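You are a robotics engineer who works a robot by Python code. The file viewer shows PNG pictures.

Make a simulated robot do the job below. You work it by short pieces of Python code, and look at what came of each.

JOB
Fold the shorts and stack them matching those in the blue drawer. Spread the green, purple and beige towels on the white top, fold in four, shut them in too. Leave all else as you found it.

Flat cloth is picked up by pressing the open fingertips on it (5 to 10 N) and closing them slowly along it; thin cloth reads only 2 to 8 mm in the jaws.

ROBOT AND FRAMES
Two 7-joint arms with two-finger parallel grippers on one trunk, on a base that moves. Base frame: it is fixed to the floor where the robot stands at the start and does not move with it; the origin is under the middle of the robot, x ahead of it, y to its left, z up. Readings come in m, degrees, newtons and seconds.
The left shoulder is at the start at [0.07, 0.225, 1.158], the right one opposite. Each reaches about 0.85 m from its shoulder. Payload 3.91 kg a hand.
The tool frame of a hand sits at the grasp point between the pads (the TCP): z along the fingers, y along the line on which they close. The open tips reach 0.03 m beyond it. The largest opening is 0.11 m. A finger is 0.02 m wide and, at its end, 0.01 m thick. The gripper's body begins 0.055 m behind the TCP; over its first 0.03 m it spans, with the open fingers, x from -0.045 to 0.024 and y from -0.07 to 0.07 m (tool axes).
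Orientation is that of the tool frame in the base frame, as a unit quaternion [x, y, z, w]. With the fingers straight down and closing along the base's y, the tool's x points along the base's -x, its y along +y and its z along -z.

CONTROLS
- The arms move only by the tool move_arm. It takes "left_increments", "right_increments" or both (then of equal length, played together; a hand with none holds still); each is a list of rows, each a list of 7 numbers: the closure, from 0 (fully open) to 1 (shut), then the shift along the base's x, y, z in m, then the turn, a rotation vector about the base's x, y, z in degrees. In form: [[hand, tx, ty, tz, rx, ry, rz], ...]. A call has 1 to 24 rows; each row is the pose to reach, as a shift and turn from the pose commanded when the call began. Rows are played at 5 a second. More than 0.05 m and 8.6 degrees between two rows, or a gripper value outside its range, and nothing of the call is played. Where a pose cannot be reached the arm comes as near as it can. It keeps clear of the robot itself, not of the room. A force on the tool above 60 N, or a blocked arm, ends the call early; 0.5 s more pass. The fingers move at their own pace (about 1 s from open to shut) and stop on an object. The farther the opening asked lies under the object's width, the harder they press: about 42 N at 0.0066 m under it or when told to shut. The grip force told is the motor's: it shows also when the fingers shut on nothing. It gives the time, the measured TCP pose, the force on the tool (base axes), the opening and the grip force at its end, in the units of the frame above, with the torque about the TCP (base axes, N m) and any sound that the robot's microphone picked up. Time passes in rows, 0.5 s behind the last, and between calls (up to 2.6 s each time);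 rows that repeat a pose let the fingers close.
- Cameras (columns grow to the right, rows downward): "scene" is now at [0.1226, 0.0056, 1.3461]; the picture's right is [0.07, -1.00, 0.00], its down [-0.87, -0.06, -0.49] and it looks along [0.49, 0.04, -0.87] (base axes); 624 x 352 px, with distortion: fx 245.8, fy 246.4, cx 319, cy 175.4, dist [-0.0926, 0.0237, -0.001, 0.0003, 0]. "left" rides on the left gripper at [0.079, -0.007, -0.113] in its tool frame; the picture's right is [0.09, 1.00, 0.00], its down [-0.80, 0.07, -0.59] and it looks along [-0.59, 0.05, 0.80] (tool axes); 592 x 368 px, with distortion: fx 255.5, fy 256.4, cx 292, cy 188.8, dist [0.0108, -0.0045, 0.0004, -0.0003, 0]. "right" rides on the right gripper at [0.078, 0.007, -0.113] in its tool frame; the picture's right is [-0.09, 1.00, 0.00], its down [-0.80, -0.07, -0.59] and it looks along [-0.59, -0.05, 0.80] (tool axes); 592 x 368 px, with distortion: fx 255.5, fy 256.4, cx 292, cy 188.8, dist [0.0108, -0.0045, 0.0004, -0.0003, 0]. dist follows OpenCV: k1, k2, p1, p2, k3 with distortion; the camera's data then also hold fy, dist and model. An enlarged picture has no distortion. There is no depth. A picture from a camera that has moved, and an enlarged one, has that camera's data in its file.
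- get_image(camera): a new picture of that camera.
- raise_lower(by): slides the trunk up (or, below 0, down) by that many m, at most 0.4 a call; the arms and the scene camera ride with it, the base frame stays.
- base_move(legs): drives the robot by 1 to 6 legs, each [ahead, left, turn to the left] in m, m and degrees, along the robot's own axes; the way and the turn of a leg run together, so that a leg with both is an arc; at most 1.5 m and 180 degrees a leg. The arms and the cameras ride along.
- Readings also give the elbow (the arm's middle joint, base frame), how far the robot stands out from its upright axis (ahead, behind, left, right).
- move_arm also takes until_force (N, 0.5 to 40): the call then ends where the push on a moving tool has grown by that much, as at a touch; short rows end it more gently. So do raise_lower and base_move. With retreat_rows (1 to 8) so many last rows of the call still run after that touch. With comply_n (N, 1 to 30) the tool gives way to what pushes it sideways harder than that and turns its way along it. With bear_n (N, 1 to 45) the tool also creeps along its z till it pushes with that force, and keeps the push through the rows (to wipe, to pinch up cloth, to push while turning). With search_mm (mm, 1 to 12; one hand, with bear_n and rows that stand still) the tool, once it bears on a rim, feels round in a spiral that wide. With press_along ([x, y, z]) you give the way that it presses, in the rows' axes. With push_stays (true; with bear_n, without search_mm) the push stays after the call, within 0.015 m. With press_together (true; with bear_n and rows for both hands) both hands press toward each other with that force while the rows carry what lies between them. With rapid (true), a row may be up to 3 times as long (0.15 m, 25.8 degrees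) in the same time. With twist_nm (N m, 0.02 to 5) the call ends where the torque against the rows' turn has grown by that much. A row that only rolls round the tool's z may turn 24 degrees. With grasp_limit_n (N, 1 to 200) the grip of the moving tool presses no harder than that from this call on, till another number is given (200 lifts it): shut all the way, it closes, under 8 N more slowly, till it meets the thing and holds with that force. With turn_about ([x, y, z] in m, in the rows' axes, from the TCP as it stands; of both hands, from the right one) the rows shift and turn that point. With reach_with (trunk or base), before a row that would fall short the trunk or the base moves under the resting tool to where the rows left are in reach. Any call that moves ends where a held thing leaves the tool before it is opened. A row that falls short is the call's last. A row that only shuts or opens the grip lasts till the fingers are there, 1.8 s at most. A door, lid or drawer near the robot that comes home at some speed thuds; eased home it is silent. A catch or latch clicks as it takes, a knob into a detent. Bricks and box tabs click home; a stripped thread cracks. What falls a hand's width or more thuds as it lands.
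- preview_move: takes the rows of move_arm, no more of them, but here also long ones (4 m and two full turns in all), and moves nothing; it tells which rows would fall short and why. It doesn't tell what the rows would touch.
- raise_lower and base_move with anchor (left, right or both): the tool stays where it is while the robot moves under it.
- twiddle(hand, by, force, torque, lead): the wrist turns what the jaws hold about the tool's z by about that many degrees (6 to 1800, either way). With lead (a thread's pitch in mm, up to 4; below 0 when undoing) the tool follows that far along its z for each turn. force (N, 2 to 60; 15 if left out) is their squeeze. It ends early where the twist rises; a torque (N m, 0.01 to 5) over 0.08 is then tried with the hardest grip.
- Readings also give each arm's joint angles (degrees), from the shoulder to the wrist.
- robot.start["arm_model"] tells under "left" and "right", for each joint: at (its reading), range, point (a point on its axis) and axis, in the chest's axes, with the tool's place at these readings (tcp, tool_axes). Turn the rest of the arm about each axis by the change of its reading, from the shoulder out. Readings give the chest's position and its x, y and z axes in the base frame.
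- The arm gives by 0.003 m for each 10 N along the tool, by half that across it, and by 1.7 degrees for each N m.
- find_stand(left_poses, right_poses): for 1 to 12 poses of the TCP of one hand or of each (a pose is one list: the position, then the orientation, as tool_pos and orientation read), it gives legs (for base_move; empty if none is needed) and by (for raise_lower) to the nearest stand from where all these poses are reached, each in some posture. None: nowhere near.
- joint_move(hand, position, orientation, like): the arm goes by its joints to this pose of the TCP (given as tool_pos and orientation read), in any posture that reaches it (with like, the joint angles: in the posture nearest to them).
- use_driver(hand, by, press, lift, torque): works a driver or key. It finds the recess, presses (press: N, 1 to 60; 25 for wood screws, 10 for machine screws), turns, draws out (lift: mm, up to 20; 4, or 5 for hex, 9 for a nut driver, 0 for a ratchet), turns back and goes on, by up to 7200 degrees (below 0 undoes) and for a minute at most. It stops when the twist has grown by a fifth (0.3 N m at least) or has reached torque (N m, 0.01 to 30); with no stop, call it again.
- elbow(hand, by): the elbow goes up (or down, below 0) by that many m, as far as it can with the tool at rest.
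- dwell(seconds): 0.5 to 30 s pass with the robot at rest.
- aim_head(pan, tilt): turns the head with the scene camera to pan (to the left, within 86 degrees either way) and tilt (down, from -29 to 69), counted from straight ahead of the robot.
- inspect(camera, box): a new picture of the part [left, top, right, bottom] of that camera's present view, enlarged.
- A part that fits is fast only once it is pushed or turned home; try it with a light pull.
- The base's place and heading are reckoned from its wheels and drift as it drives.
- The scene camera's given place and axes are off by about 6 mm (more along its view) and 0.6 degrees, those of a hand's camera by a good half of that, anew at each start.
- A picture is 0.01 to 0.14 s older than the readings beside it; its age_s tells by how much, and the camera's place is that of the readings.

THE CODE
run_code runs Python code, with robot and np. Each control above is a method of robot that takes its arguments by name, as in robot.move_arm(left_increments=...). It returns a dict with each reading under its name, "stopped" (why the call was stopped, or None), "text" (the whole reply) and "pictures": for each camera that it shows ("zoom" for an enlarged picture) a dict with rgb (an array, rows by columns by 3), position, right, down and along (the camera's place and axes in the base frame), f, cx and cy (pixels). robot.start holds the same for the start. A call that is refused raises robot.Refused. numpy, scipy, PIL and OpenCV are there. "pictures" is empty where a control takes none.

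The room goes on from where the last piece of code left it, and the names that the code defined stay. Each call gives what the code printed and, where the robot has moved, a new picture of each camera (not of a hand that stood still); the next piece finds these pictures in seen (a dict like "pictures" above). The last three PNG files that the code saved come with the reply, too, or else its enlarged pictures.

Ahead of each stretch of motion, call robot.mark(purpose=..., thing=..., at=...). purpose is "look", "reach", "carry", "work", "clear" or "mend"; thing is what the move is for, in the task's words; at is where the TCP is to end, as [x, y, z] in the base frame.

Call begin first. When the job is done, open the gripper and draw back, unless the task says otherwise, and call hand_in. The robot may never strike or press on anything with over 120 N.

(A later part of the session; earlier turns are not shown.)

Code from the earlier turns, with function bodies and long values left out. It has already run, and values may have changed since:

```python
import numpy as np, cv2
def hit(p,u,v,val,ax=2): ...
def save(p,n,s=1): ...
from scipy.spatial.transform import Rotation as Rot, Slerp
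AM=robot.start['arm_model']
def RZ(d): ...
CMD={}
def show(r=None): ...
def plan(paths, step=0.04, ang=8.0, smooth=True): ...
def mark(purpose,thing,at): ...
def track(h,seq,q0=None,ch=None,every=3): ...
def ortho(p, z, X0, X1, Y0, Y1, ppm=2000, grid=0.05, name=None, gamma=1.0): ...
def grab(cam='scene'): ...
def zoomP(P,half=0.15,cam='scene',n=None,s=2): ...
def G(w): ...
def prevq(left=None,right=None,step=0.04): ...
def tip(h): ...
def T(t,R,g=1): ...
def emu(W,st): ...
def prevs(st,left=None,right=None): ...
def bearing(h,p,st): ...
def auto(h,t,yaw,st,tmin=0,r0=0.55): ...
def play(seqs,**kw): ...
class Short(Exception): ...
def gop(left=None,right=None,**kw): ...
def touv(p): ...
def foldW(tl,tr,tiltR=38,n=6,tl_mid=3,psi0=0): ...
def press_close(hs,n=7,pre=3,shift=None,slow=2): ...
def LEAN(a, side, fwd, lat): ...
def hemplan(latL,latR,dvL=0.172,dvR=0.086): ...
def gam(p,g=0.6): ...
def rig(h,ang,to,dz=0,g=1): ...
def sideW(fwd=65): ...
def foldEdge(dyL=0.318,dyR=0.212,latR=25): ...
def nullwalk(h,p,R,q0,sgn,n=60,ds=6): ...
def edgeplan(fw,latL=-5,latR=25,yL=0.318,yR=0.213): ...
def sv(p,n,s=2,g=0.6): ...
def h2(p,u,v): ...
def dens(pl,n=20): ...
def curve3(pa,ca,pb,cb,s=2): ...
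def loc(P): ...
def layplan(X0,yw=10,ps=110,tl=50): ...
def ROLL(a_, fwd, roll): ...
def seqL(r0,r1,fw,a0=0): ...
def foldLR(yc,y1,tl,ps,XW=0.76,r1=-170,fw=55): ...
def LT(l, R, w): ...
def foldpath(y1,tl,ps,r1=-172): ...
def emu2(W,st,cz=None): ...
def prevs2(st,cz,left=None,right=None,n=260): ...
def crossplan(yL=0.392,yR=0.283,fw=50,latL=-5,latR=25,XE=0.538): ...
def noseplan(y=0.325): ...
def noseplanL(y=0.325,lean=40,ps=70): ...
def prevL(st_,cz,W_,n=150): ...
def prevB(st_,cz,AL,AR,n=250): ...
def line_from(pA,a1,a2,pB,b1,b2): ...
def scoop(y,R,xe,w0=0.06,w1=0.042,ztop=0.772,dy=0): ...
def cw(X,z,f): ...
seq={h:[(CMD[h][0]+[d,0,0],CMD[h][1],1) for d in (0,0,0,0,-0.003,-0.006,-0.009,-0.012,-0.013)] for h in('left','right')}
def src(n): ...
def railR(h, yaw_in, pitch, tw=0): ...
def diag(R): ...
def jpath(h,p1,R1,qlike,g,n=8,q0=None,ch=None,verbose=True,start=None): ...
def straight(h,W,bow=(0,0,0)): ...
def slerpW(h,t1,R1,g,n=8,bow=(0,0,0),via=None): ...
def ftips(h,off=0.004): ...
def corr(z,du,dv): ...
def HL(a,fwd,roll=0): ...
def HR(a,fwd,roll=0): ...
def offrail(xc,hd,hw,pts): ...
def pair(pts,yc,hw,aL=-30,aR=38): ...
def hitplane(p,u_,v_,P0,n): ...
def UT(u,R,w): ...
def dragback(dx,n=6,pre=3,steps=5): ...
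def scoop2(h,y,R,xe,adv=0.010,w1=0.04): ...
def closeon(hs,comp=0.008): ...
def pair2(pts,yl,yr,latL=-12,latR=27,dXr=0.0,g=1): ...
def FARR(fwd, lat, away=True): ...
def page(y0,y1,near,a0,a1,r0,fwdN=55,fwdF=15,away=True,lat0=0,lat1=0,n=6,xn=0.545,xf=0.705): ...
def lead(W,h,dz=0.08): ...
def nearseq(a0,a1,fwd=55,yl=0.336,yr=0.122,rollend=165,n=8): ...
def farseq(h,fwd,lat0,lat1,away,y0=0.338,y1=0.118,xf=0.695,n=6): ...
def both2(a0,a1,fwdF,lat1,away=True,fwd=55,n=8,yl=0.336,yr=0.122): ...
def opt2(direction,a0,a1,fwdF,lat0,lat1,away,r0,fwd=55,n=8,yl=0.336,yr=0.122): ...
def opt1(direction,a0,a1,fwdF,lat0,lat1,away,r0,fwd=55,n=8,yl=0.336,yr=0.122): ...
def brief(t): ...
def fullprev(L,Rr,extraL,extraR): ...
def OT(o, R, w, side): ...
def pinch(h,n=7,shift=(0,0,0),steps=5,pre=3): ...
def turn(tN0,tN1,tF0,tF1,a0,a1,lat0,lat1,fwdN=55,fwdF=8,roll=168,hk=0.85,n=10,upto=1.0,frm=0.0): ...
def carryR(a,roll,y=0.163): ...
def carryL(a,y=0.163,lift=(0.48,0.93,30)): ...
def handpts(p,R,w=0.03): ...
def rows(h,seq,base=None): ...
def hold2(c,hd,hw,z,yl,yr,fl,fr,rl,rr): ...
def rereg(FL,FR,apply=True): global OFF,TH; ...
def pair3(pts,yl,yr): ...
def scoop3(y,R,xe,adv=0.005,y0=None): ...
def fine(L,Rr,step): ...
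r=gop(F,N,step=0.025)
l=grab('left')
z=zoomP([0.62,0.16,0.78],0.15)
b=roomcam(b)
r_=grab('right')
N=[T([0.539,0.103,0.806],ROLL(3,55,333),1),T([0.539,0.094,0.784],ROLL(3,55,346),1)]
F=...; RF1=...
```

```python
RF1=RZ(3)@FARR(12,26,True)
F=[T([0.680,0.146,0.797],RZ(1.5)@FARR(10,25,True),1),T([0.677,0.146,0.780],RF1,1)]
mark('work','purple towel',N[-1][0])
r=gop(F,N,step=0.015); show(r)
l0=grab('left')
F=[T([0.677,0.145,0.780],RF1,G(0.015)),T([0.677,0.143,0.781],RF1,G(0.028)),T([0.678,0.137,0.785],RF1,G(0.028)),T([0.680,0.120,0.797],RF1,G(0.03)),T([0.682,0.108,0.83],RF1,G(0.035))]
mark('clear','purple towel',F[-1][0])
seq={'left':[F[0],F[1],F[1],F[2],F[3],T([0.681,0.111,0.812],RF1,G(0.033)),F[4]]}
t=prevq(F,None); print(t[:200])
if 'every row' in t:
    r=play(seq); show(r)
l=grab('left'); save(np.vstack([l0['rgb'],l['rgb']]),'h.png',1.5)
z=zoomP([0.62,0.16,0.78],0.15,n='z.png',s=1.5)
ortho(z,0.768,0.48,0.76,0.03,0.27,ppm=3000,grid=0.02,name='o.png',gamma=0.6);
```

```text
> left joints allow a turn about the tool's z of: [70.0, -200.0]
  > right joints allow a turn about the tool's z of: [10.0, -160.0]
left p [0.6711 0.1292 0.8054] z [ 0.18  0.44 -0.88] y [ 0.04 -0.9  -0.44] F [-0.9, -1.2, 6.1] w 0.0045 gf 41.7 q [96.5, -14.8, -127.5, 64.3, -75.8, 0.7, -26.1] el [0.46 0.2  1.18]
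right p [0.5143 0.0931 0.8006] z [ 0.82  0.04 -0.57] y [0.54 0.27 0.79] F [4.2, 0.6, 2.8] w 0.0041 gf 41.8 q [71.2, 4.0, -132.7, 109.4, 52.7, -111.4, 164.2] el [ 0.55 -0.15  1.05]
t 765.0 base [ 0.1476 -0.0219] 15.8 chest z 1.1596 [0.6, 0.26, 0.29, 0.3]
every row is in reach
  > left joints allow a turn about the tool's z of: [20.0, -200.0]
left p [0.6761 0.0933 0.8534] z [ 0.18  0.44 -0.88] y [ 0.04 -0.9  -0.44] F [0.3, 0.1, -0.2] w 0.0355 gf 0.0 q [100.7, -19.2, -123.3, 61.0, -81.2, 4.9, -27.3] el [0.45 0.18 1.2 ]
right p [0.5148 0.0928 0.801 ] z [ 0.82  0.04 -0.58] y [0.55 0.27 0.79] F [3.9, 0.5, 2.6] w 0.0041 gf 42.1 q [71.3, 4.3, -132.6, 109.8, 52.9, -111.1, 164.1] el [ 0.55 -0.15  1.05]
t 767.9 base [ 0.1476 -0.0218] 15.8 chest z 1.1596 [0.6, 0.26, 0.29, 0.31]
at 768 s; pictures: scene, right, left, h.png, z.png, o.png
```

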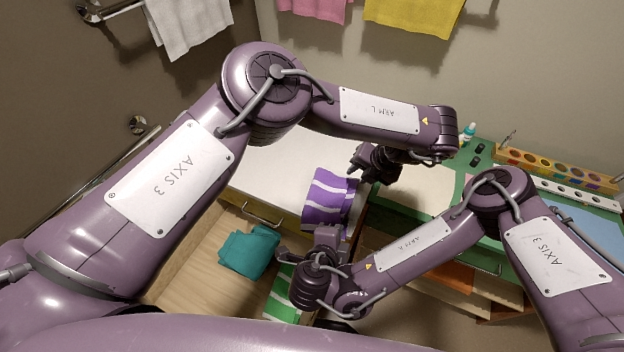

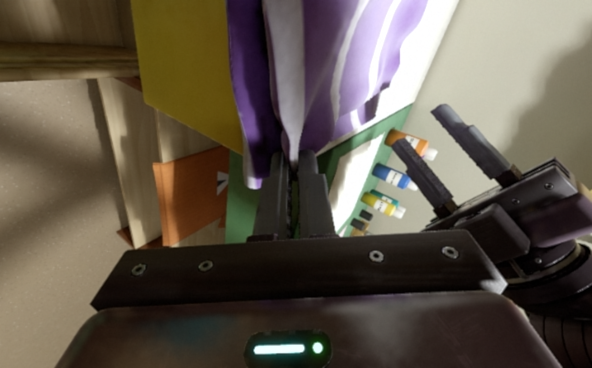

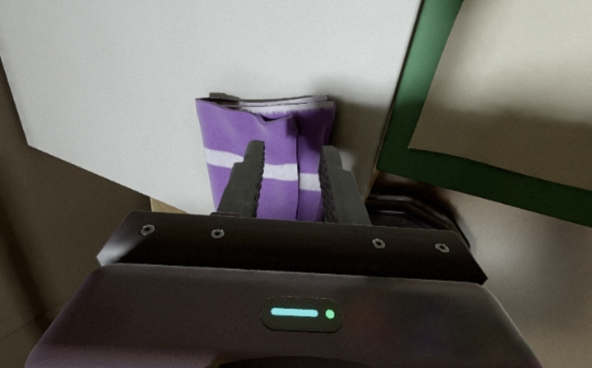

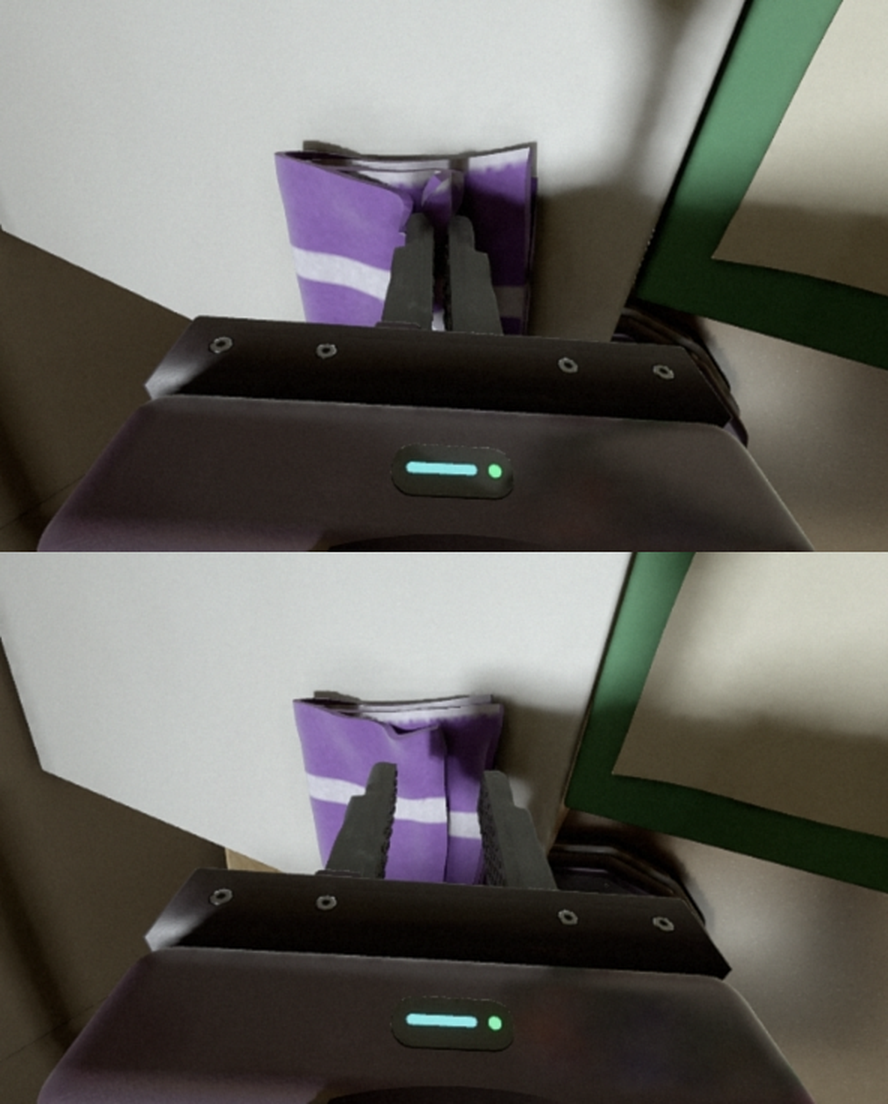

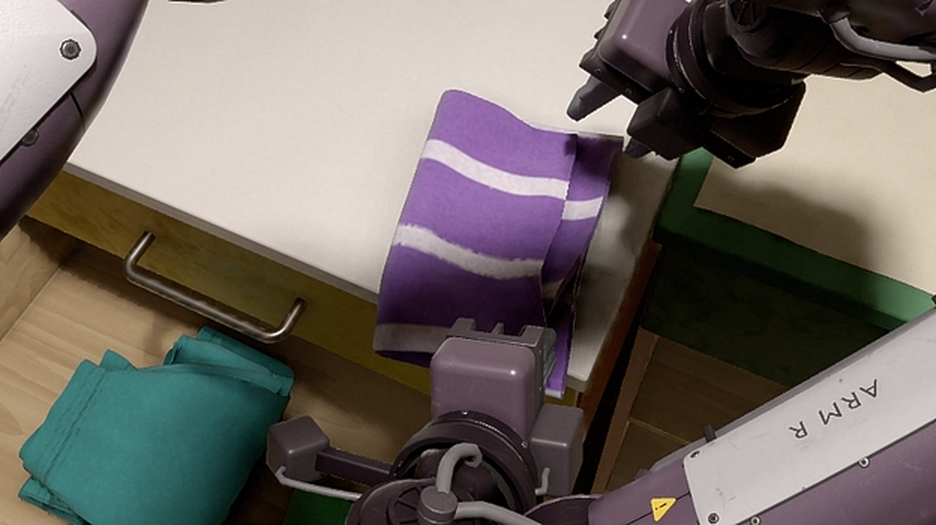

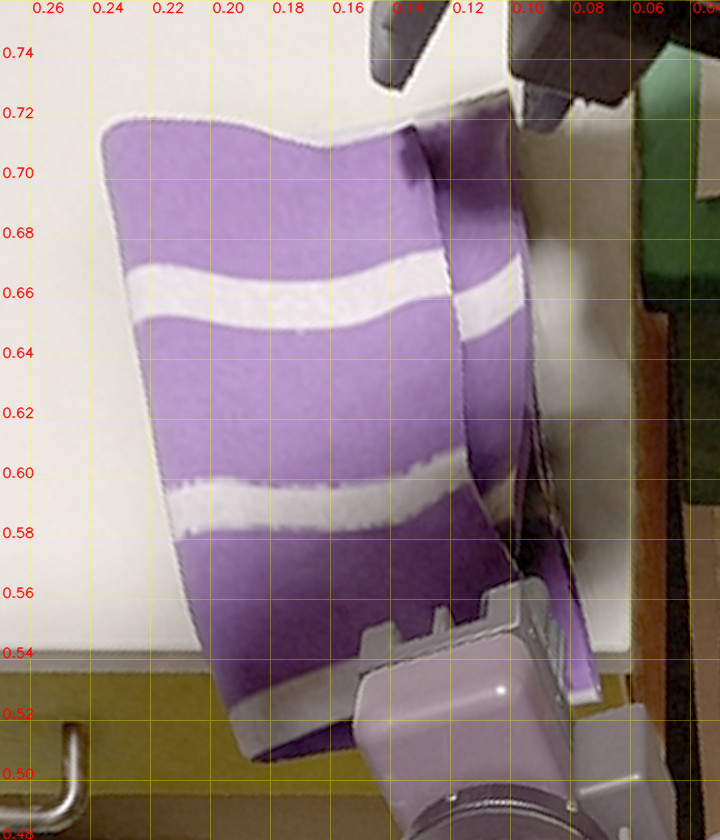

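```python
R0=CMD['right'][1]; RS=ROLL(-5,55,0)
from scipy.spatial.transform import Slerp
def sl(Ra,Rb,a): return Slerp([0,1],Rot.from_matrix([Ra,Rb]))(a).as_matrix()
t0=tip('right')
rel=[T(t0+[0,0,0.002],R0,G(0.012)),T(t0+[0,0,0.004],R0,G(0.021)),T(t0+[-0.002,-0.002,0.004],R0,G(0.021)),T(t0+[-0.012,-0.012,0.007],R0,G(0.021)),T(t0+[-0.024,-0.028,0.015],R0,G(0.024))]
Rr=[T([0.52,0.035,0.82],ROLL(18,52,320),G(0.03)),T([0.57,-0.03,0.83],ROLL(28,50,275),G(0.03)),T([0.61,-0.07,0.845],ROLL(33,52,225),G(0.03)),T([0.64,-0.08,0.865],ROLL(36,56,185),G(0.03))]
RL0=CMD['left'][1]
L=[T([0.675,0.19,0.865],sl(RL0,RS,0.25),G(0.045)),T([0.61,0.22,0.87],sl(RL0,RS,0.55),G(0.055)),T([0.52,0.19,0.845],sl(RL0,RS,0.85),G(0.065)),LT([0.478,0.14,0.745],RS,0.07)]
print(prevq(None,rel))
print(fine([(None,None,None)]+L,[rel[-1]]+Rr,0.04))
s_=plan({'left':[(None,None,None)]+L,'right':[rel[-1]]+Rr})
for (pl,Rl,_),(pr,Rr_,_) in zip(s_['left'],s_['right']):
    A=handpts(pl,Rl,0.07);B=handpts(pr,Rr_); print(np.round(pl+0.03*Rl[:,2],3),np.round(pr+0.03*Rr_[:,2],3),round(np.min(np.linalg.norm(A[:,None]-B[None],axis=2)),3),round(A[:,2].min(),3),round(B[:,2].min(),3))
```

```text
every row is in reach
(25, 'right hand would fall short: row 13, 14, 15, 16, 17, 18, 19, 20, 21, 22, 23, 24 (row 13: joint 3, 7 at its end (1 is at the shoulder); short by 0.017 m and 12.0 degrees; another posture of the arm reaches the last pose; with reach_with the robot looks for a pl')
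[0.682 0.108 0.83 ] [0.516 0.067 0.798] 0.118 0.808 0.777
[0.68  0.124 0.837] [0.516 0.06  0.803] 0.114 0.817 0.781
[0.679 0.141 0.844] [0.517 0.054 0.808] 0.114 0.827 0.786
[0.677 0.158 0.851] [0.518 0.047 0.812] 0.118 0.837 0.791
[0.676 0.175 0.859] [0.519 0.041 0.816] 0.123 0.848 0.796
[0.674 0.191 0.865] [0.521 0.034 0.82 ] 0.129 0.857 0.8
[0.664 0.195 0.866] [0.529 0.024 0.822] 0.124 0.861 0.803
[0.654 0.199 0.866] [0.536 0.015 0.823] 0.122 0.861 0.806
[0.644 0.204 0.867] [0.544 0.005 0.825] 0.123 0.858 0.809
[0.635 0.208 0.868] [ 0.551 -0.005  0.826] 0.125 0.856 0.812
[0.625 0.213 0.868] [ 0.558 -0.014  0.828] 0.131 0.854 0.815
[0.616 0.217 0.869] [ 0.566 -0.024  0.829] 0.14 0.852 0.819
[0.605 0.218 0.868] [ 0.572 -0.032  0.831] 0.146 0.848 0.823
[0.592 0.214 0.865] [ 0.578 -0.038  0.833] 0.146 0.842 0.824
[0.579 0.209 0.861] [ 0.584 -0.044  0.835] 0.148 0.836 0.824
[0.566 0.205 0.857] [ 0.59  -0.05   0.838] 0.153 0.83 0.824
[0.553 0.2   0.854] [ 0.596 -0.055  0.84 ] 0.16 0.825 0.824
[0.54  0.196 0.85 ] [ 0.601 -0.061  0.842] 0.169 0.819 0.824
[0.527 0.192 0.847] [ 0.607 -0.067  0.844] 0.181 0.814 0.825
[0.518 0.186 0.839] [ 0.613 -0.071  0.847] 0.188 0.805 0.827
[0.514 0.176 0.826] [ 0.618 -0.073  0.85 ] 0.189 0.791 0.829
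[0.51  0.167 0.813] [ 0.624 -0.075  0.854] 0.191 0.777 0.832
[0.506 0.157 0.8  ] [ 0.629 -0.076  0.858] 0.195 0.764 0.836
[0.502 0.148 0.787] [ 0.635 -0.078  0.861] 0.2 0.75 0.84
[0.498 0.138 0.774] [ 0.64  -0.08   0.865] 0.207 0.737 0.844
at 768 s; pictures: scene
```

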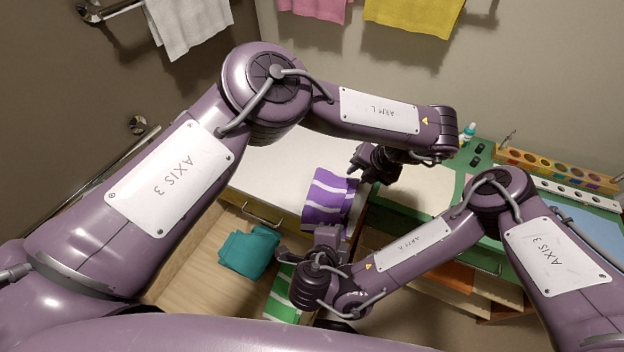

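```python
def tryR(Rr):
    N_,t=fine([(None,None,None)]+L,[rel[-1]]+Rr,0.04); return N_,brief(t) if brief(t) else t
V={
'a':[T([0.515,0.04,0.82],ROLL(8,55,310),G(0.03)),T([0.55,-0.02,0.835],ROLL(20,52,265),G(0.03)),T([0.60,-0.06,0.845],ROLL(30,52,220),G(0.03)),T([0.64,-0.08,0.865],ROLL(36,56,185),G(0.03))],
'b':[T([0.52,0.04,0.82],ROLL(20,52,320),G(0.03)),T([0.57,-0.03,0.83],ROLL(28,50,275),G(0.03)),T([0.61,-0.07,0.845],ROLL(33,52,225),G(0.03)),T([0.64,-0.08,0.865],ROLL(36,56,185),G(0.03))],
'c':[T([0.52,0.03,0.82],ROLL(20,58,315),G(0.03)),T([0.57,-0.03,0.84],ROLL(30,60,270),G(0.03)),T([0.61,-0.07,0.855],ROLL(34,58,225),G(0.03)),T([0.64,-0.08,0.865],ROLL(36,56,185),G(0.03))],
'd':[T([0.53,0.03,0.82],ROLL(20,45,315),G(0.03)),T([0.58,-0.03,0.84],ROLL(30,45,270),G(0.03)),T([0.61,-0.07,0.855],ROLL(34,50,225),G(0.03)),T([0.64,-0.08,0.865],ROLL(36,56,185),G(0.03))],
}
for k,v in V.items(): print(k,tryR(v))
print(robot.start['arm_model']['right'] if False else [ (j['range']) for j in robot.start['arm_model']['right']['joints']] if 'joints' in robot.start['arm_model']['right'] else robot.start['arm_model']['right'].keys())
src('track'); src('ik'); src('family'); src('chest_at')
```

```text
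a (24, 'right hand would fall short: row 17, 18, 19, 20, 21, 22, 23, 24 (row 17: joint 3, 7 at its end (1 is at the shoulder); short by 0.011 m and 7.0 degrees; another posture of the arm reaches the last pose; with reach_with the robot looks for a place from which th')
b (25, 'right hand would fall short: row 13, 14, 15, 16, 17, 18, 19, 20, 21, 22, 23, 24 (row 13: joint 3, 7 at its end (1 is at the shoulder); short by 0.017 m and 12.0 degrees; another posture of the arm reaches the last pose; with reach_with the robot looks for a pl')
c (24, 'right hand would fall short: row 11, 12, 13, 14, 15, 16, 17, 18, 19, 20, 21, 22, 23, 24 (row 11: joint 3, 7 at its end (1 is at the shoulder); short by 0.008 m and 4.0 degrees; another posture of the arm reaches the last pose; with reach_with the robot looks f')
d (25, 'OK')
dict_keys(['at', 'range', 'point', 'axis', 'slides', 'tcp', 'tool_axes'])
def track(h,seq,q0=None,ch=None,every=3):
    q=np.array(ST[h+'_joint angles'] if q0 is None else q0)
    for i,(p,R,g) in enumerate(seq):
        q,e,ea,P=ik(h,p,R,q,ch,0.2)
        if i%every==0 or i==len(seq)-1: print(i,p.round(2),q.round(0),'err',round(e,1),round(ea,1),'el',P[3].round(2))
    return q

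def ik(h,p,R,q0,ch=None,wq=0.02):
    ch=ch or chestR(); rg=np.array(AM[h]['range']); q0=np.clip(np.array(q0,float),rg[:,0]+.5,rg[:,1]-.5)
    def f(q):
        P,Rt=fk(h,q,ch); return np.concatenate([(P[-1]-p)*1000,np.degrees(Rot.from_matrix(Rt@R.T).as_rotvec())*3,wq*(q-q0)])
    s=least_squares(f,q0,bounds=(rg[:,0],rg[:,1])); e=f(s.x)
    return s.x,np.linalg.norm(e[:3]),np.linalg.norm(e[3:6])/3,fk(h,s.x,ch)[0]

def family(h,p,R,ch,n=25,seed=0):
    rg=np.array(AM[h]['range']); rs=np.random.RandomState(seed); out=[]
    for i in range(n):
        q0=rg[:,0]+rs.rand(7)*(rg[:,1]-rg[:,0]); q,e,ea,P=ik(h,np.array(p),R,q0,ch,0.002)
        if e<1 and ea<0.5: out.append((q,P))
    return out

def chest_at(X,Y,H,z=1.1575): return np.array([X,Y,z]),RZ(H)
at 768 s; pictures: scene
```

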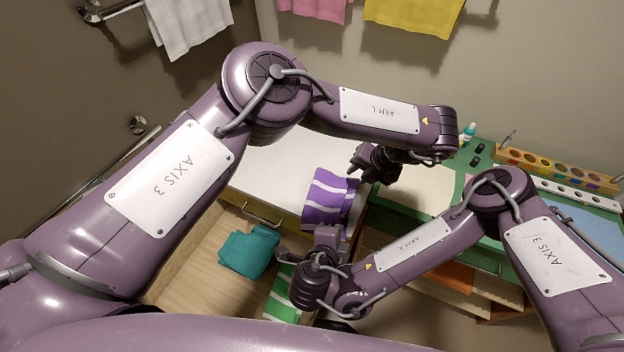

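```python
Rr=V['d']
mark('clear','purple towel',rel[-1][0])
r=play({'right':rel}); show(r)
print(fine(L,Rr,0.04))
z=zoomP([0.62,0.16,0.78],0.15,n='z.png',s=1.5)
s_=plan({'left':L,'right':Rr}); track('right',s_['right']); track('left',s_['left']); print(AM['right']['range'])
```

```text
> right joints allow a turn about the tool's z of: [0.0, -160.0]
left p [0.676  0.0932 0.8533] z [ 0.18  0.44 -0.88] y [ 0.04 -0.9  -0.44] F [-0.2, -0.5, 0.3] w 0.0355 gf 0.0 q [100.7, -19.2, -123.2, 61.0, -81.2, 4.9, -27.3] el [0.45 0.18 1.2 ]
right p [0.4907 0.0653 0.8166] z [ 0.81  0.04 -0.58] y [0.55 0.27 0.79] F [2.1, 1.5, 2.2] w 0.0241 gf 0.0 q [75.9, 4.1, -136.5, 118.2, 50.7, -115.6, 171.5] el [ 0.56 -0.15  1.07]
t 769.4 base [ 0.1476 -0.0218] 15.8 chest z 1.159 [0.6, 0.26, 0.29, 0.31]
(24, 'every row is in reach')
0 [0.49 0.06 0.82] [  77.    8. -137.  121.   50. -111.  165.] err 0.1 0.1 el [ 0.57 -0.17  1.08]
3 [0.5  0.04 0.83] [  78.   22. -135.  131.   47.  -98.  139.] err 0.2 0.2 el [ 0.57 -0.24  1.08]
6 [0.52 0.01 0.84] [  70.   40. -126.  137.   44.  -86.  105.] err 0.3 0.3 el [ 0.54 -0.34  1.06]
9 [ 0.54 -0.02  0.85] [  55.   58. -108.  140.   29.  -74.   80.] err 1.4 1.1 el [ 0.48 -0.42  1.05]
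12 [ 0.56 -0.04  0.86] [ 47.  70. -83. 142. -17. -61.  90.] err 0.8 0.6 el [ 0.44 -0.46  1.08]
15 [ 0.58 -0.06  0.87] [ 50.  77. -86. 143. -11. -54.  63.] err 0.4 0.4 el [ 0.42 -0.48  1.1 ]
18 [ 0.59 -0.08  0.87] [ 50.  84. -88. 142.  -5. -45.  34.] err 0.2 0.2 el [ 0.4  -0.49  1.12]
21 [ 0.61 -0.09  0.88] [ 50.  85. -89. 141.   2. -40.   6.] err 0.2 0.1 el [ 0.39 -0.5   1.13]
23 [ 0.62 -0.09  0.88] [ 50.  87. -90. 139.   5. -36. -11.] err 0.1 0.1 el [ 0.39 -0.5   1.13]
0 [0.67 0.11 0.86] [ 102.  -13. -121.   67.  -80.    3.  -23.] err 0.2 0.1 el [0.45 0.21 1.21]
3 [0.67 0.16 0.88] [ 105.    3. -117.   83.  -75.   -2.  -13.] err 0.1 0.1 el [0.44 0.29 1.23]
6 [0.65 0.19 0.89] [ 107.   18. -114.   96.  -69.   -8.   -4.] err 0.1 0.1 el [0.41 0.36 1.23]
9 [0.62 0.21 0.89] [ 106.   31. -113.  109.  -64.  -15.    6.] err 0.1 0.0 el [0.37 0.42 1.23]
12 [0.59 0.22 0.89] [ 105.   44. -113.  122.  -57.  -24.   14.] err 0.1 0.0 el [0.32 0.46 1.21]
15 [0.54 0.2  0.88] [  99.   54. -116.  134.  -46.  -40.   19.] err 0.1 0.1 el [0.28 0.49 1.18]
18 [0.5  0.19 0.86] [  92.   62. -128.  141.  -13.  -55.    3.] err 0.8 0.7 el [0.24 0.5  1.15]
21 [0.48 0.16 0.82] [  83.   45. -147.  135.   45.  -60.  -26.] err 1.0 0.8 el [0.31 0.47 1.12]
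23 [0.47 0.14 0.79] [  68.   35. -146.  128.   74.  -58.  -44.] err 0.6 0.4 el [0.33 0.43 1.05]
[[-66.0, 170.0], [-23.0, 147.0], [-147.0, 147.0], [2.0, 144.0], [-84.0, 84.0], [-115.0, 115.0], [-172.0, 172.0]]
at 769 s; pictures: scene, right, z.png
```

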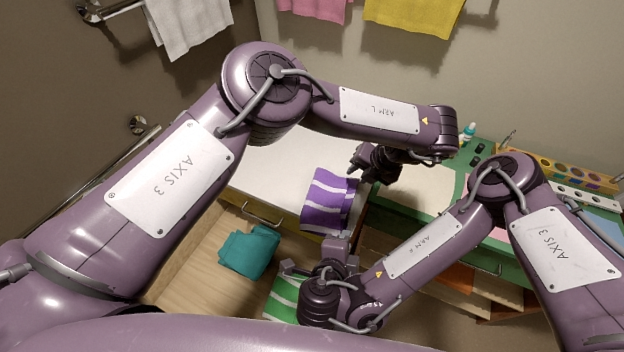

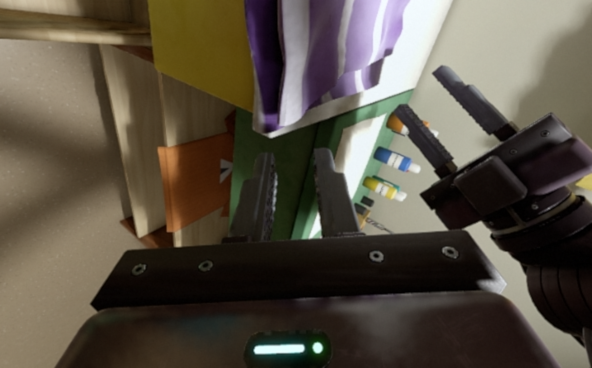

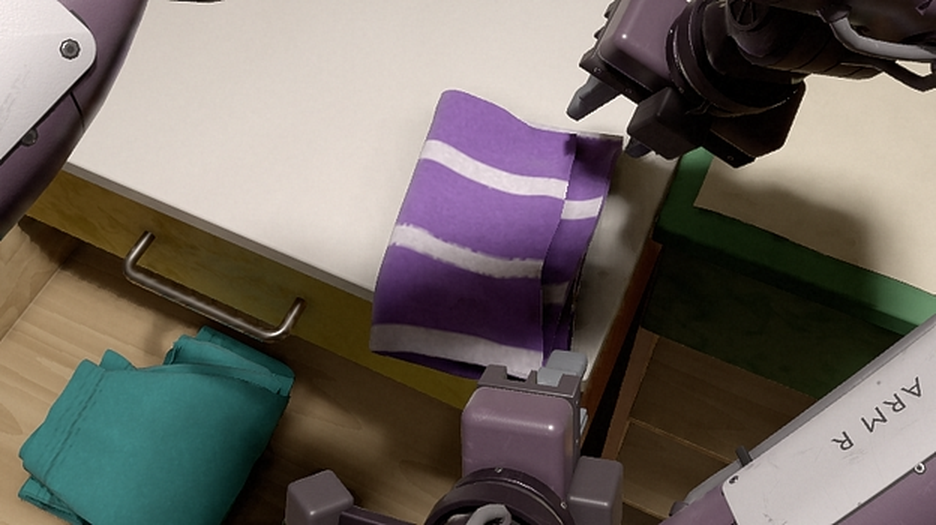

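```python
RS=ROLL(-10,55,0)
L=[T([0.675,0.19,0.865],sl(RL0,RS,0.25),G(0.045)),T([0.61,0.22,0.87],sl(RL0,RS,0.55),G(0.055)),T([0.515,0.19,0.845],sl(RL0,RS,0.85),G(0.065)),LT([0.476,0.142,0.745],RS,0.07)]
print(fine(L,Rr,0.04))
mark('reach','purple towel',L[-1][0])
r=gop(L,Rr); show(r)
z=zoomP([0.62,0.16,0.78],0.15,n='z.png',s=1.5)
ortho(z,0.768,0.46,0.76,0.03,0.27,ppm=3000,grid=0.02,name='o.png',gamma=0.6)
l=grab('left'); sv(l,'l.png',2,0.6)
```

```text
(24, 'every row is in reach')
  > left joints allow a turn about the tool's z of: [130.0, -240.0]
  > right joints allow a turn about the tool's z of: [180.0, -160.0]
left p [0.4706 0.1417 0.7884] z [ 0.81 -0.14 -0.58] y [ 0.57 -0.11  0.82] F [4.2, 0.9, 1.1] w 0.0696 gf 0.0 q [48.0, 52.0, -122.4, 129.9, 54.8, -45.9, -51.8] el [0.23 0.47 1.02]
right p [ 0.6209 -0.0943  0.8817] z [ 0.67  0.49 -0.56] y [-0.5  -0.26 -0.83] F [1.2, -0.5, 4.0] w 0.0301 gf 0.0 q [15.3, 86.0, -54.9, 138.9, 4.0, -35.1, -12.3] el [ 0.38 -0.5   1.13]
t 774.9 base [ 0.1476 -0.0218] 15.8 chest z 1.1601 [0.47, 0.26, 0.52, 0.59]
at 775 s; pictures: scene, right, left, z.png, o.png, l.png
```

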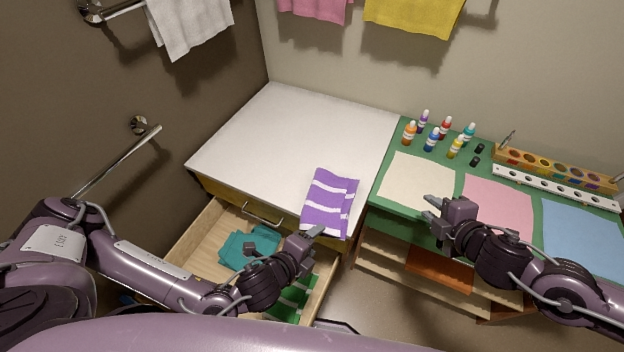

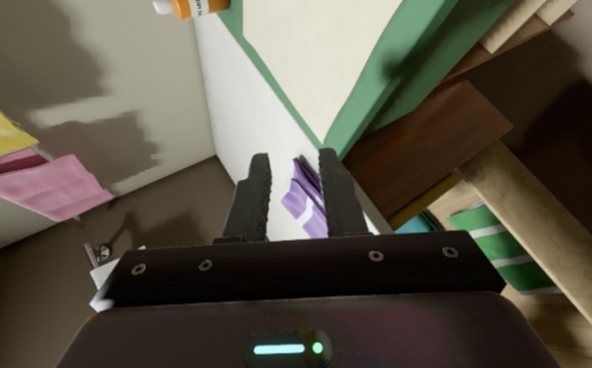

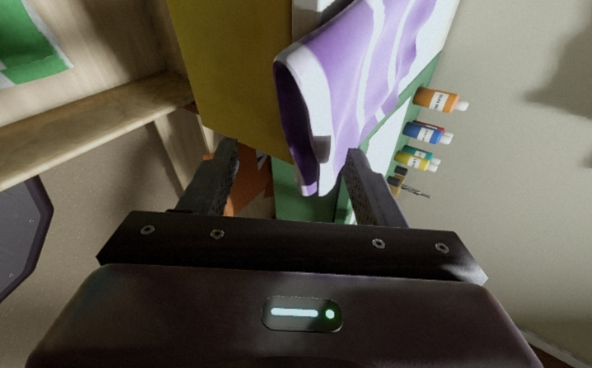

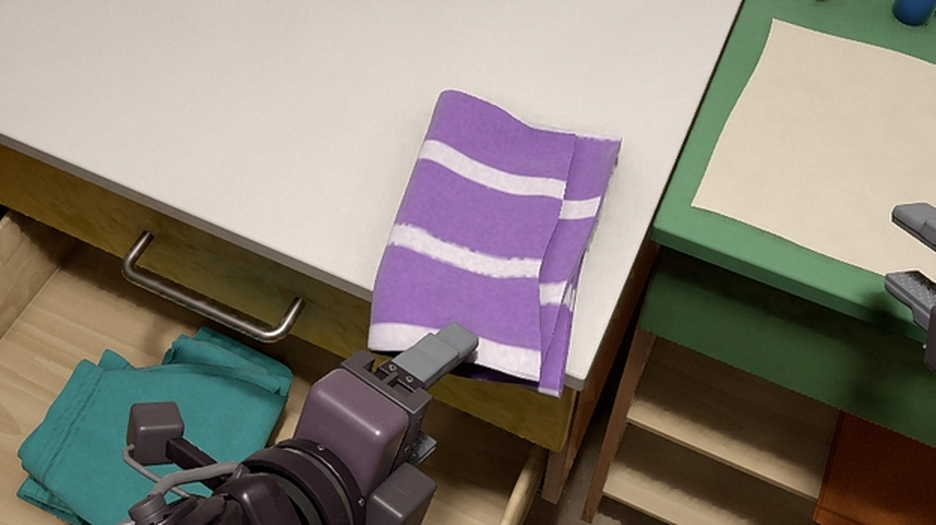

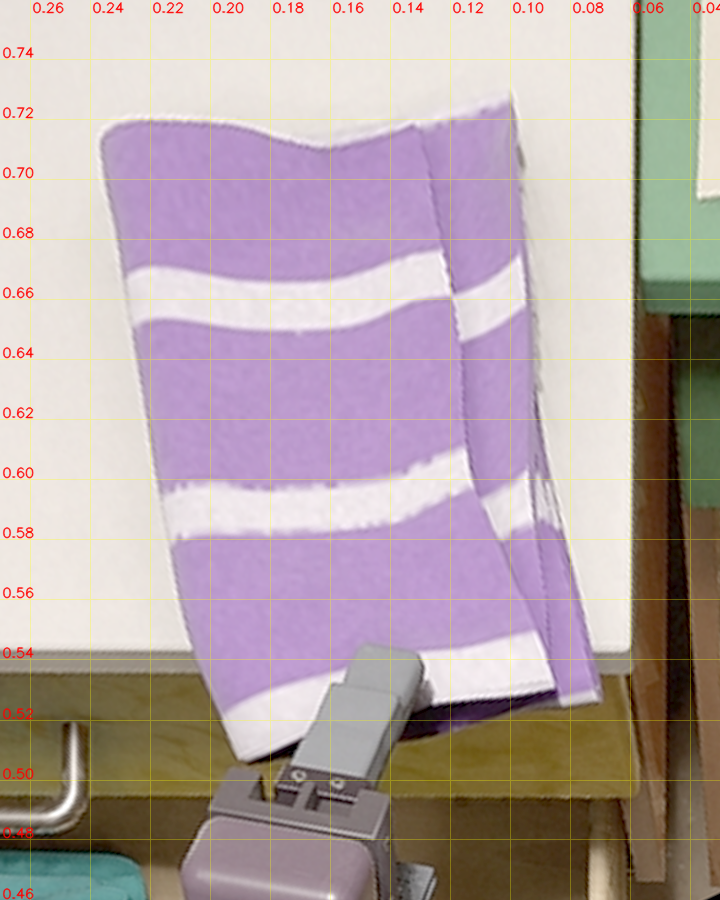

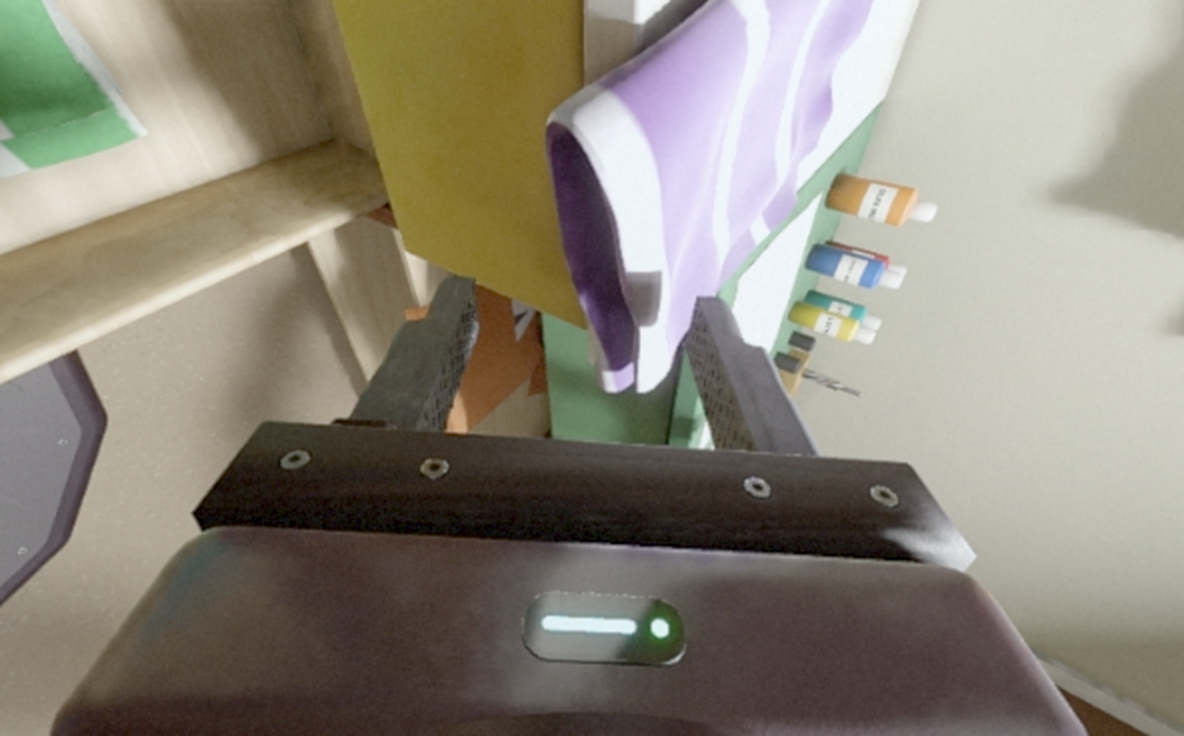

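```python
y=0.139
L=[LT([0.505,y+0.002,0.732],RS,0.07),LT([0.526,y,0.734],RS,0.07),LT([0.531,y,0.748],RS,0.064),LT([0.532,y,0.767],RS,0.054),LT([0.536,y,0.771],RS,0.05)]
mark('reach','purple towel',L[-1][0])
r=gop(L,None,step=0.014)
l0=grab('left')
r=closeon(['left'],0.013); show(r); print(tip('left'))
l=grab('left'); save(np.vstack([l0['rgb'],l['rgb']]),'h.png',1.5)
z=zoomP([0.40,0.25,0.5],0.22,n='z.png',s=1.5)
ortho(z,0.46,0.14,0.62,0.03,0.55,ppm=1800,grid=0.05,name='o.png',gamma=0.6);
```

```text
> left joints allow a turn about the tool's z of: [150.0, -270.0]
left p [0.5178 0.1416 0.796 ] z [ 0.81 -0.15 -0.57] y [ 0.56 -0.1   0.82] F [3.1, 1.3, -1.2] w 0.0099 gf 41.3 q [53.2, 51.6, -115.9, 126.8, 38.2, -49.1, -37.7] el [0.25 0.47 1.03]
right p [ 0.6207 -0.0943  0.8817] z [ 0.67  0.49 -0.56] y [-0.5  -0.25 -0.83] F [1.6, -0.4, 3.5] w 0.0301 gf 0.0 q [15.3, 86.0, -54.9, 139.0, 4.0, -35.1, -12.2] el [ 0.38 -0.5   1.13]
t 778.4 base [ 0.1476 -0.0218] 15.8 chest z 1.16 [0.47, 0.26, 0.52, 0.59]
[0.5428 0.1378 0.7808]
at 778 s; pictures: scene, left, h.png, z.png, o.png
```

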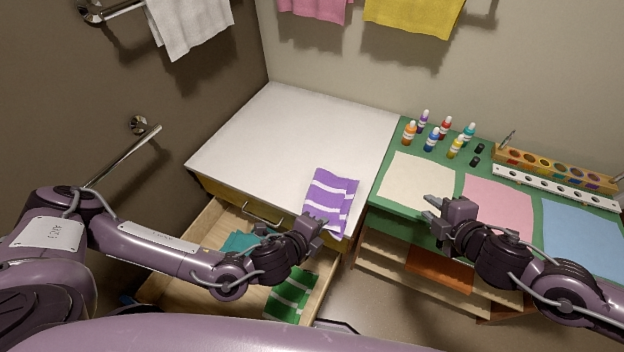

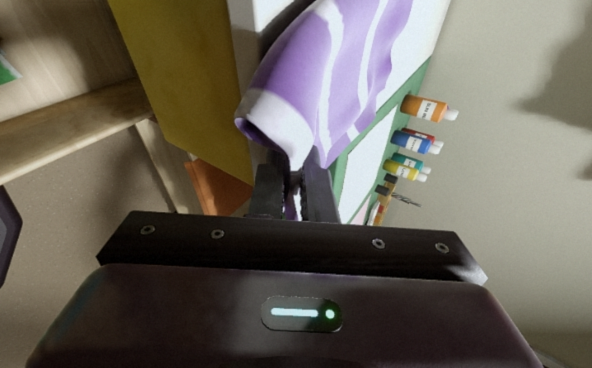

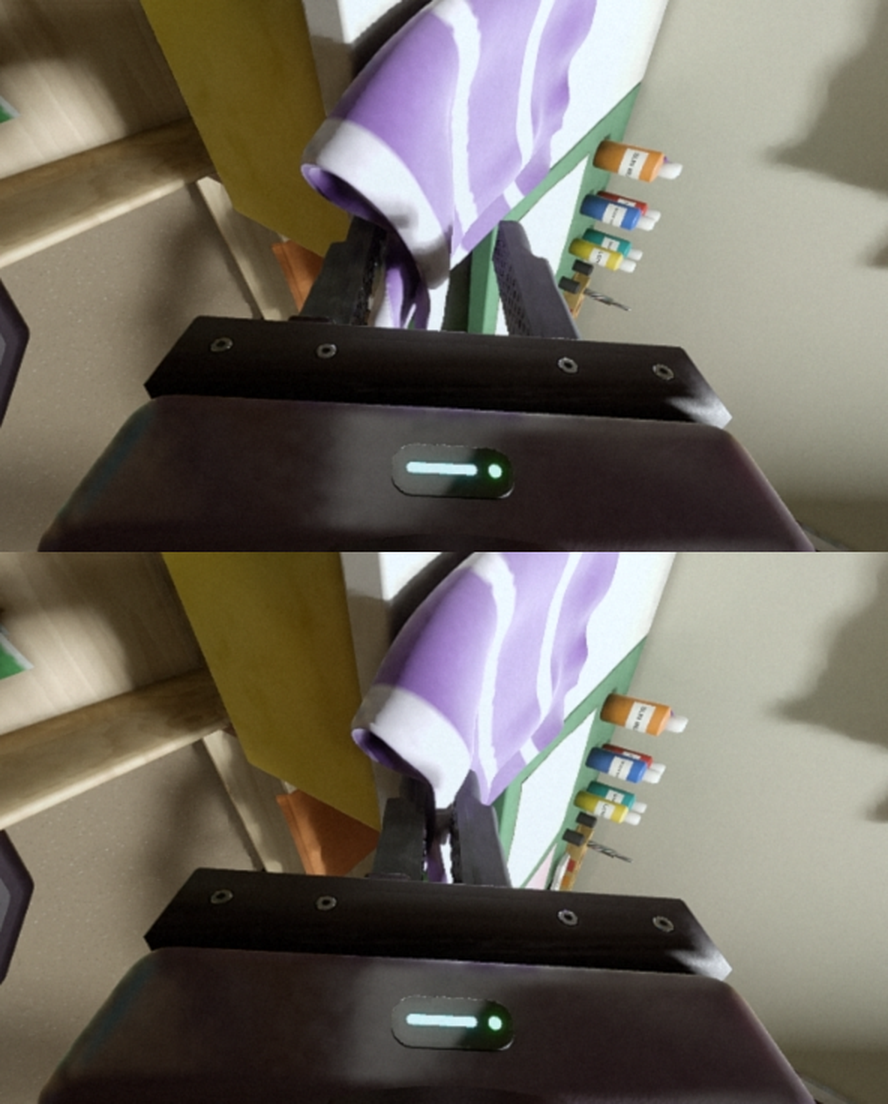

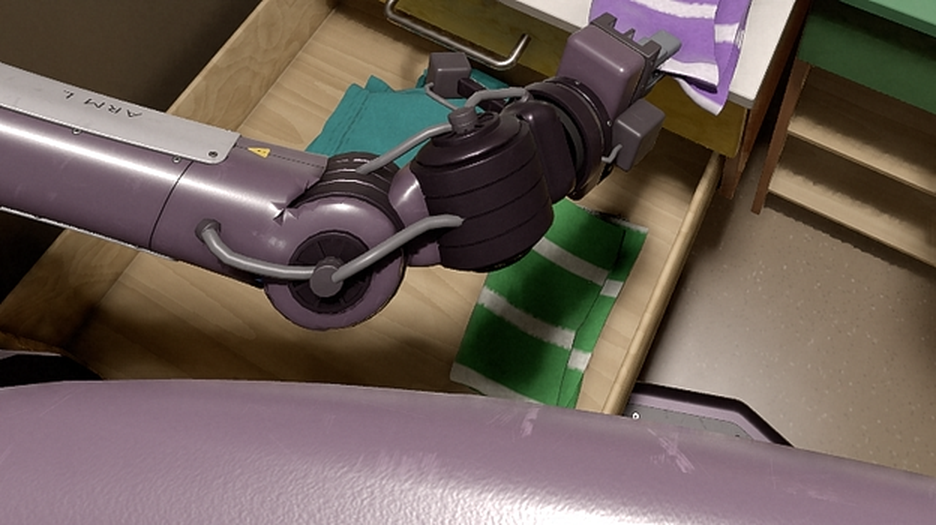

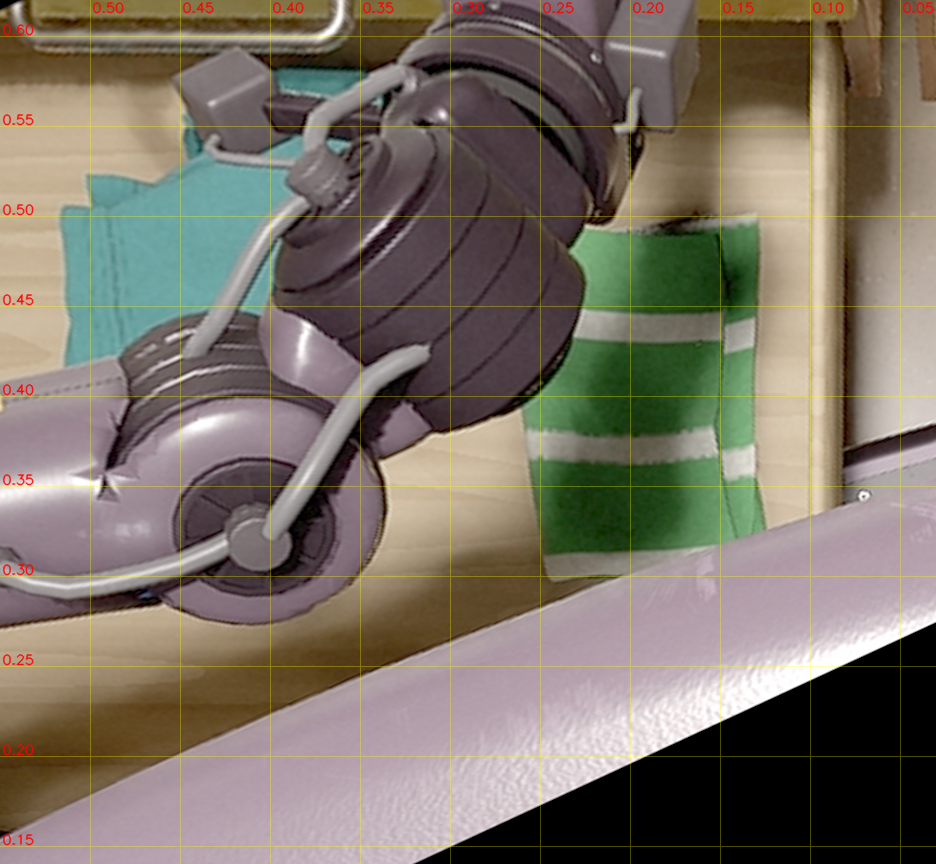

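```python
def LP(pts): return [T(q[:3],ROLL(q[3],q[4],0),1) for q in pts]
A1=LP([(0.54,0.175,0.82,-12,44),(0.525,0.24,0.88,-14,30),(0.505,0.30,0.925,-15,22),(0.475,0.335,0.93,-15,22),(0.455,0.31,0.84,-15,24),(0.47,0.23,0.73,-18,28),(0.495,0.193,0.685,-20,30)])
A2=LP([(0.497,0.193,0.66,-20,30),(0.44,0.193,0.617,-20,34),(0.377,0.193,0.553,-20,38),(0.316,0.193,0.488,-20,42)])
print(fine(A1,None,0.035)); print(fine(A1+A2,None,0.035))
s_=plan({'left':A1+A2},0.035); track('left',s_['left'],every=3)
P=handpts(*A2[-1][:2],0.03); print(P[np.argsort(P[:,0])[:6]].round(3)); print(P[np.argsort(P[:,2])[:8]].round(3))
# shorter variants
for k,v in {'s1':[(0.54,0.17,0.82,-12,44),(0.525,0.22,0.87,-14,30),(0.49,0.27,0.89,-15,24),(0.46,0.27,0.85,-15,24),(0.47,0.22,0.74,-18,28),(0.495,0.193,0.685,-20,30)],
 's2':[(0.54,0.17,0.82,-12,44),(0.525,0.23,0.875,-14,30),(0.49,0.30,0.905,-15,22),(0.458,0.30,0.86,-15,24),(0.47,0.22,0.74,-18,28),(0.495,0.193,0.685,-20,30)]}.items(): print(k,fine(LP(v),None,0.035))
```

```text
(17, 'every row is in reach')
(25, 'every row is in reach')
0 [0.52 0.16 0.82] [  59.   60. -106.  133.    7.  -51.  -17.] err 1.0 1.0 el [0.22 0.49 1.07]
3 [0.51 0.23 0.9 ] [ 81.  67. -90. 136. -60. -26.  30.] err 0.3 0.2 el [0.21 0.51 1.14]
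6 [0.49 0.31 0.95] [ 92.  76. -83. 133. -77.  -3.  26.] err 0.1 0.0 el [0.17 0.51 1.17]
9 [0.45 0.32 0.89] [ 84.  86. -90. 137. -64. -12.  17.] err 0.1 0.1 el [0.11 0.51 1.16]
12 [0.45 0.27 0.81] [  71.   78. -100.  134.  -43.  -29.    8.] err 0.2 0.1 el [0.15 0.51 1.13]
15 [0.47 0.21 0.73] [  61.   62. -107.  123.  -23.  -37.   -3.] err 0.1 0.1 el [0.22 0.5  1.08]
18 [0.44 0.2  0.65] [  51.   58. -116.  114.    4.  -36.  -20.] err 0.2 0.2 el [0.22 0.48 1.04]
21 [0.37 0.2  0.58] [  37.   53. -124.  103.   32.  -27.  -34.] err 0.1 0.1 el [0.2  0.46 1.  ]
24 [0.3  0.2  0.51] [  22.   43. -126.   82.   48.  -17.  -33.] err 0.2 0.1 el [0.18 0.42 0.94]
[[0.157 0.217 0.615]
 [0.159 0.25  0.607]
 [0.164 0.2   0.559]
 [0.175 0.196 0.637]
 [0.179 0.277 0.615]
 [0.179 0.195 0.527]]
[[0.302 0.209 0.471]
 [0.295 0.19  0.471]
 [0.198 0.188 0.504]
 [0.222 0.253 0.504]
 [0.337 0.196 0.505]
 [0.33  0.177 0.505]
 [0.203 0.26  0.527]
 [0.179 0.195 0.527]]
s1 (13, 'every row is in reach')
s2 (14, 'every row is in reach')
at 778 s; pictures: scene
```

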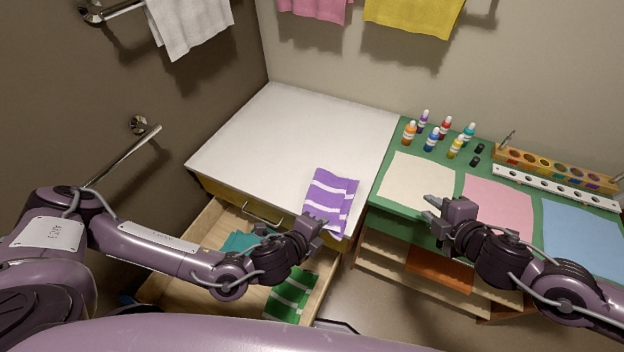

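```python
A1=LP([(0.54,0.175,0.82,-12,44),(0.525,0.24,0.88,-14,30),(0.505,0.30,0.93,-15,22),(0.472,0.33,0.942,-15,22),(0.455,0.305,0.84,-15,24),(0.47,0.23,0.73,-18,28),(0.492,0.193,0.69,-20,30)])
print(fine(A1,None,0.03))
mark('carry','purple towel',A2[-1][0])
r=gop(A1,None,step=0.03); show(r)
l=grab('left'); sv(l,'l.png',2,0.6)
z=zoomP([0.45,0.2,0.55],0.2,n='z.png',s=1.5)
r_=grab('right'); sv(r_,'r.png',2,0.6)
```

```text
(20, 'every row is in reach')
  > left joints allow a turn about the tool's z of: [180.0, -190.0]
left p [0.4771 0.1968 0.7133] z [ 0.46 -0.17 -0.87] y [ 0.82 -0.3   0.49] F [1.6, -0.4, 0.1] w 0.0097 gf 40.2 q [56.8, 59.0, -105.1, 120.6, -20.1, -38.9, -5.7] el [0.23 0.49 1.06]
right p [ 0.6202 -0.0942  0.8817] z [ 0.67  0.49 -0.56] y [-0.5  -0.25 -0.83] F [3.0, 1.8, 4.5] w 0.0301 gf 0.2 q [15.1, 85.9, -55.1, 139.0, 4.4, -35.2, -12.6] el [ 0.38 -0.5   1.13]
t 782.9 base [ 0.1476 -0.0218] 15.8 chest z 1.1609 [0.47, 0.26, 0.54, 0.59]
at 784 s; pictures: scene, left, l.png, z.png, r.png
```

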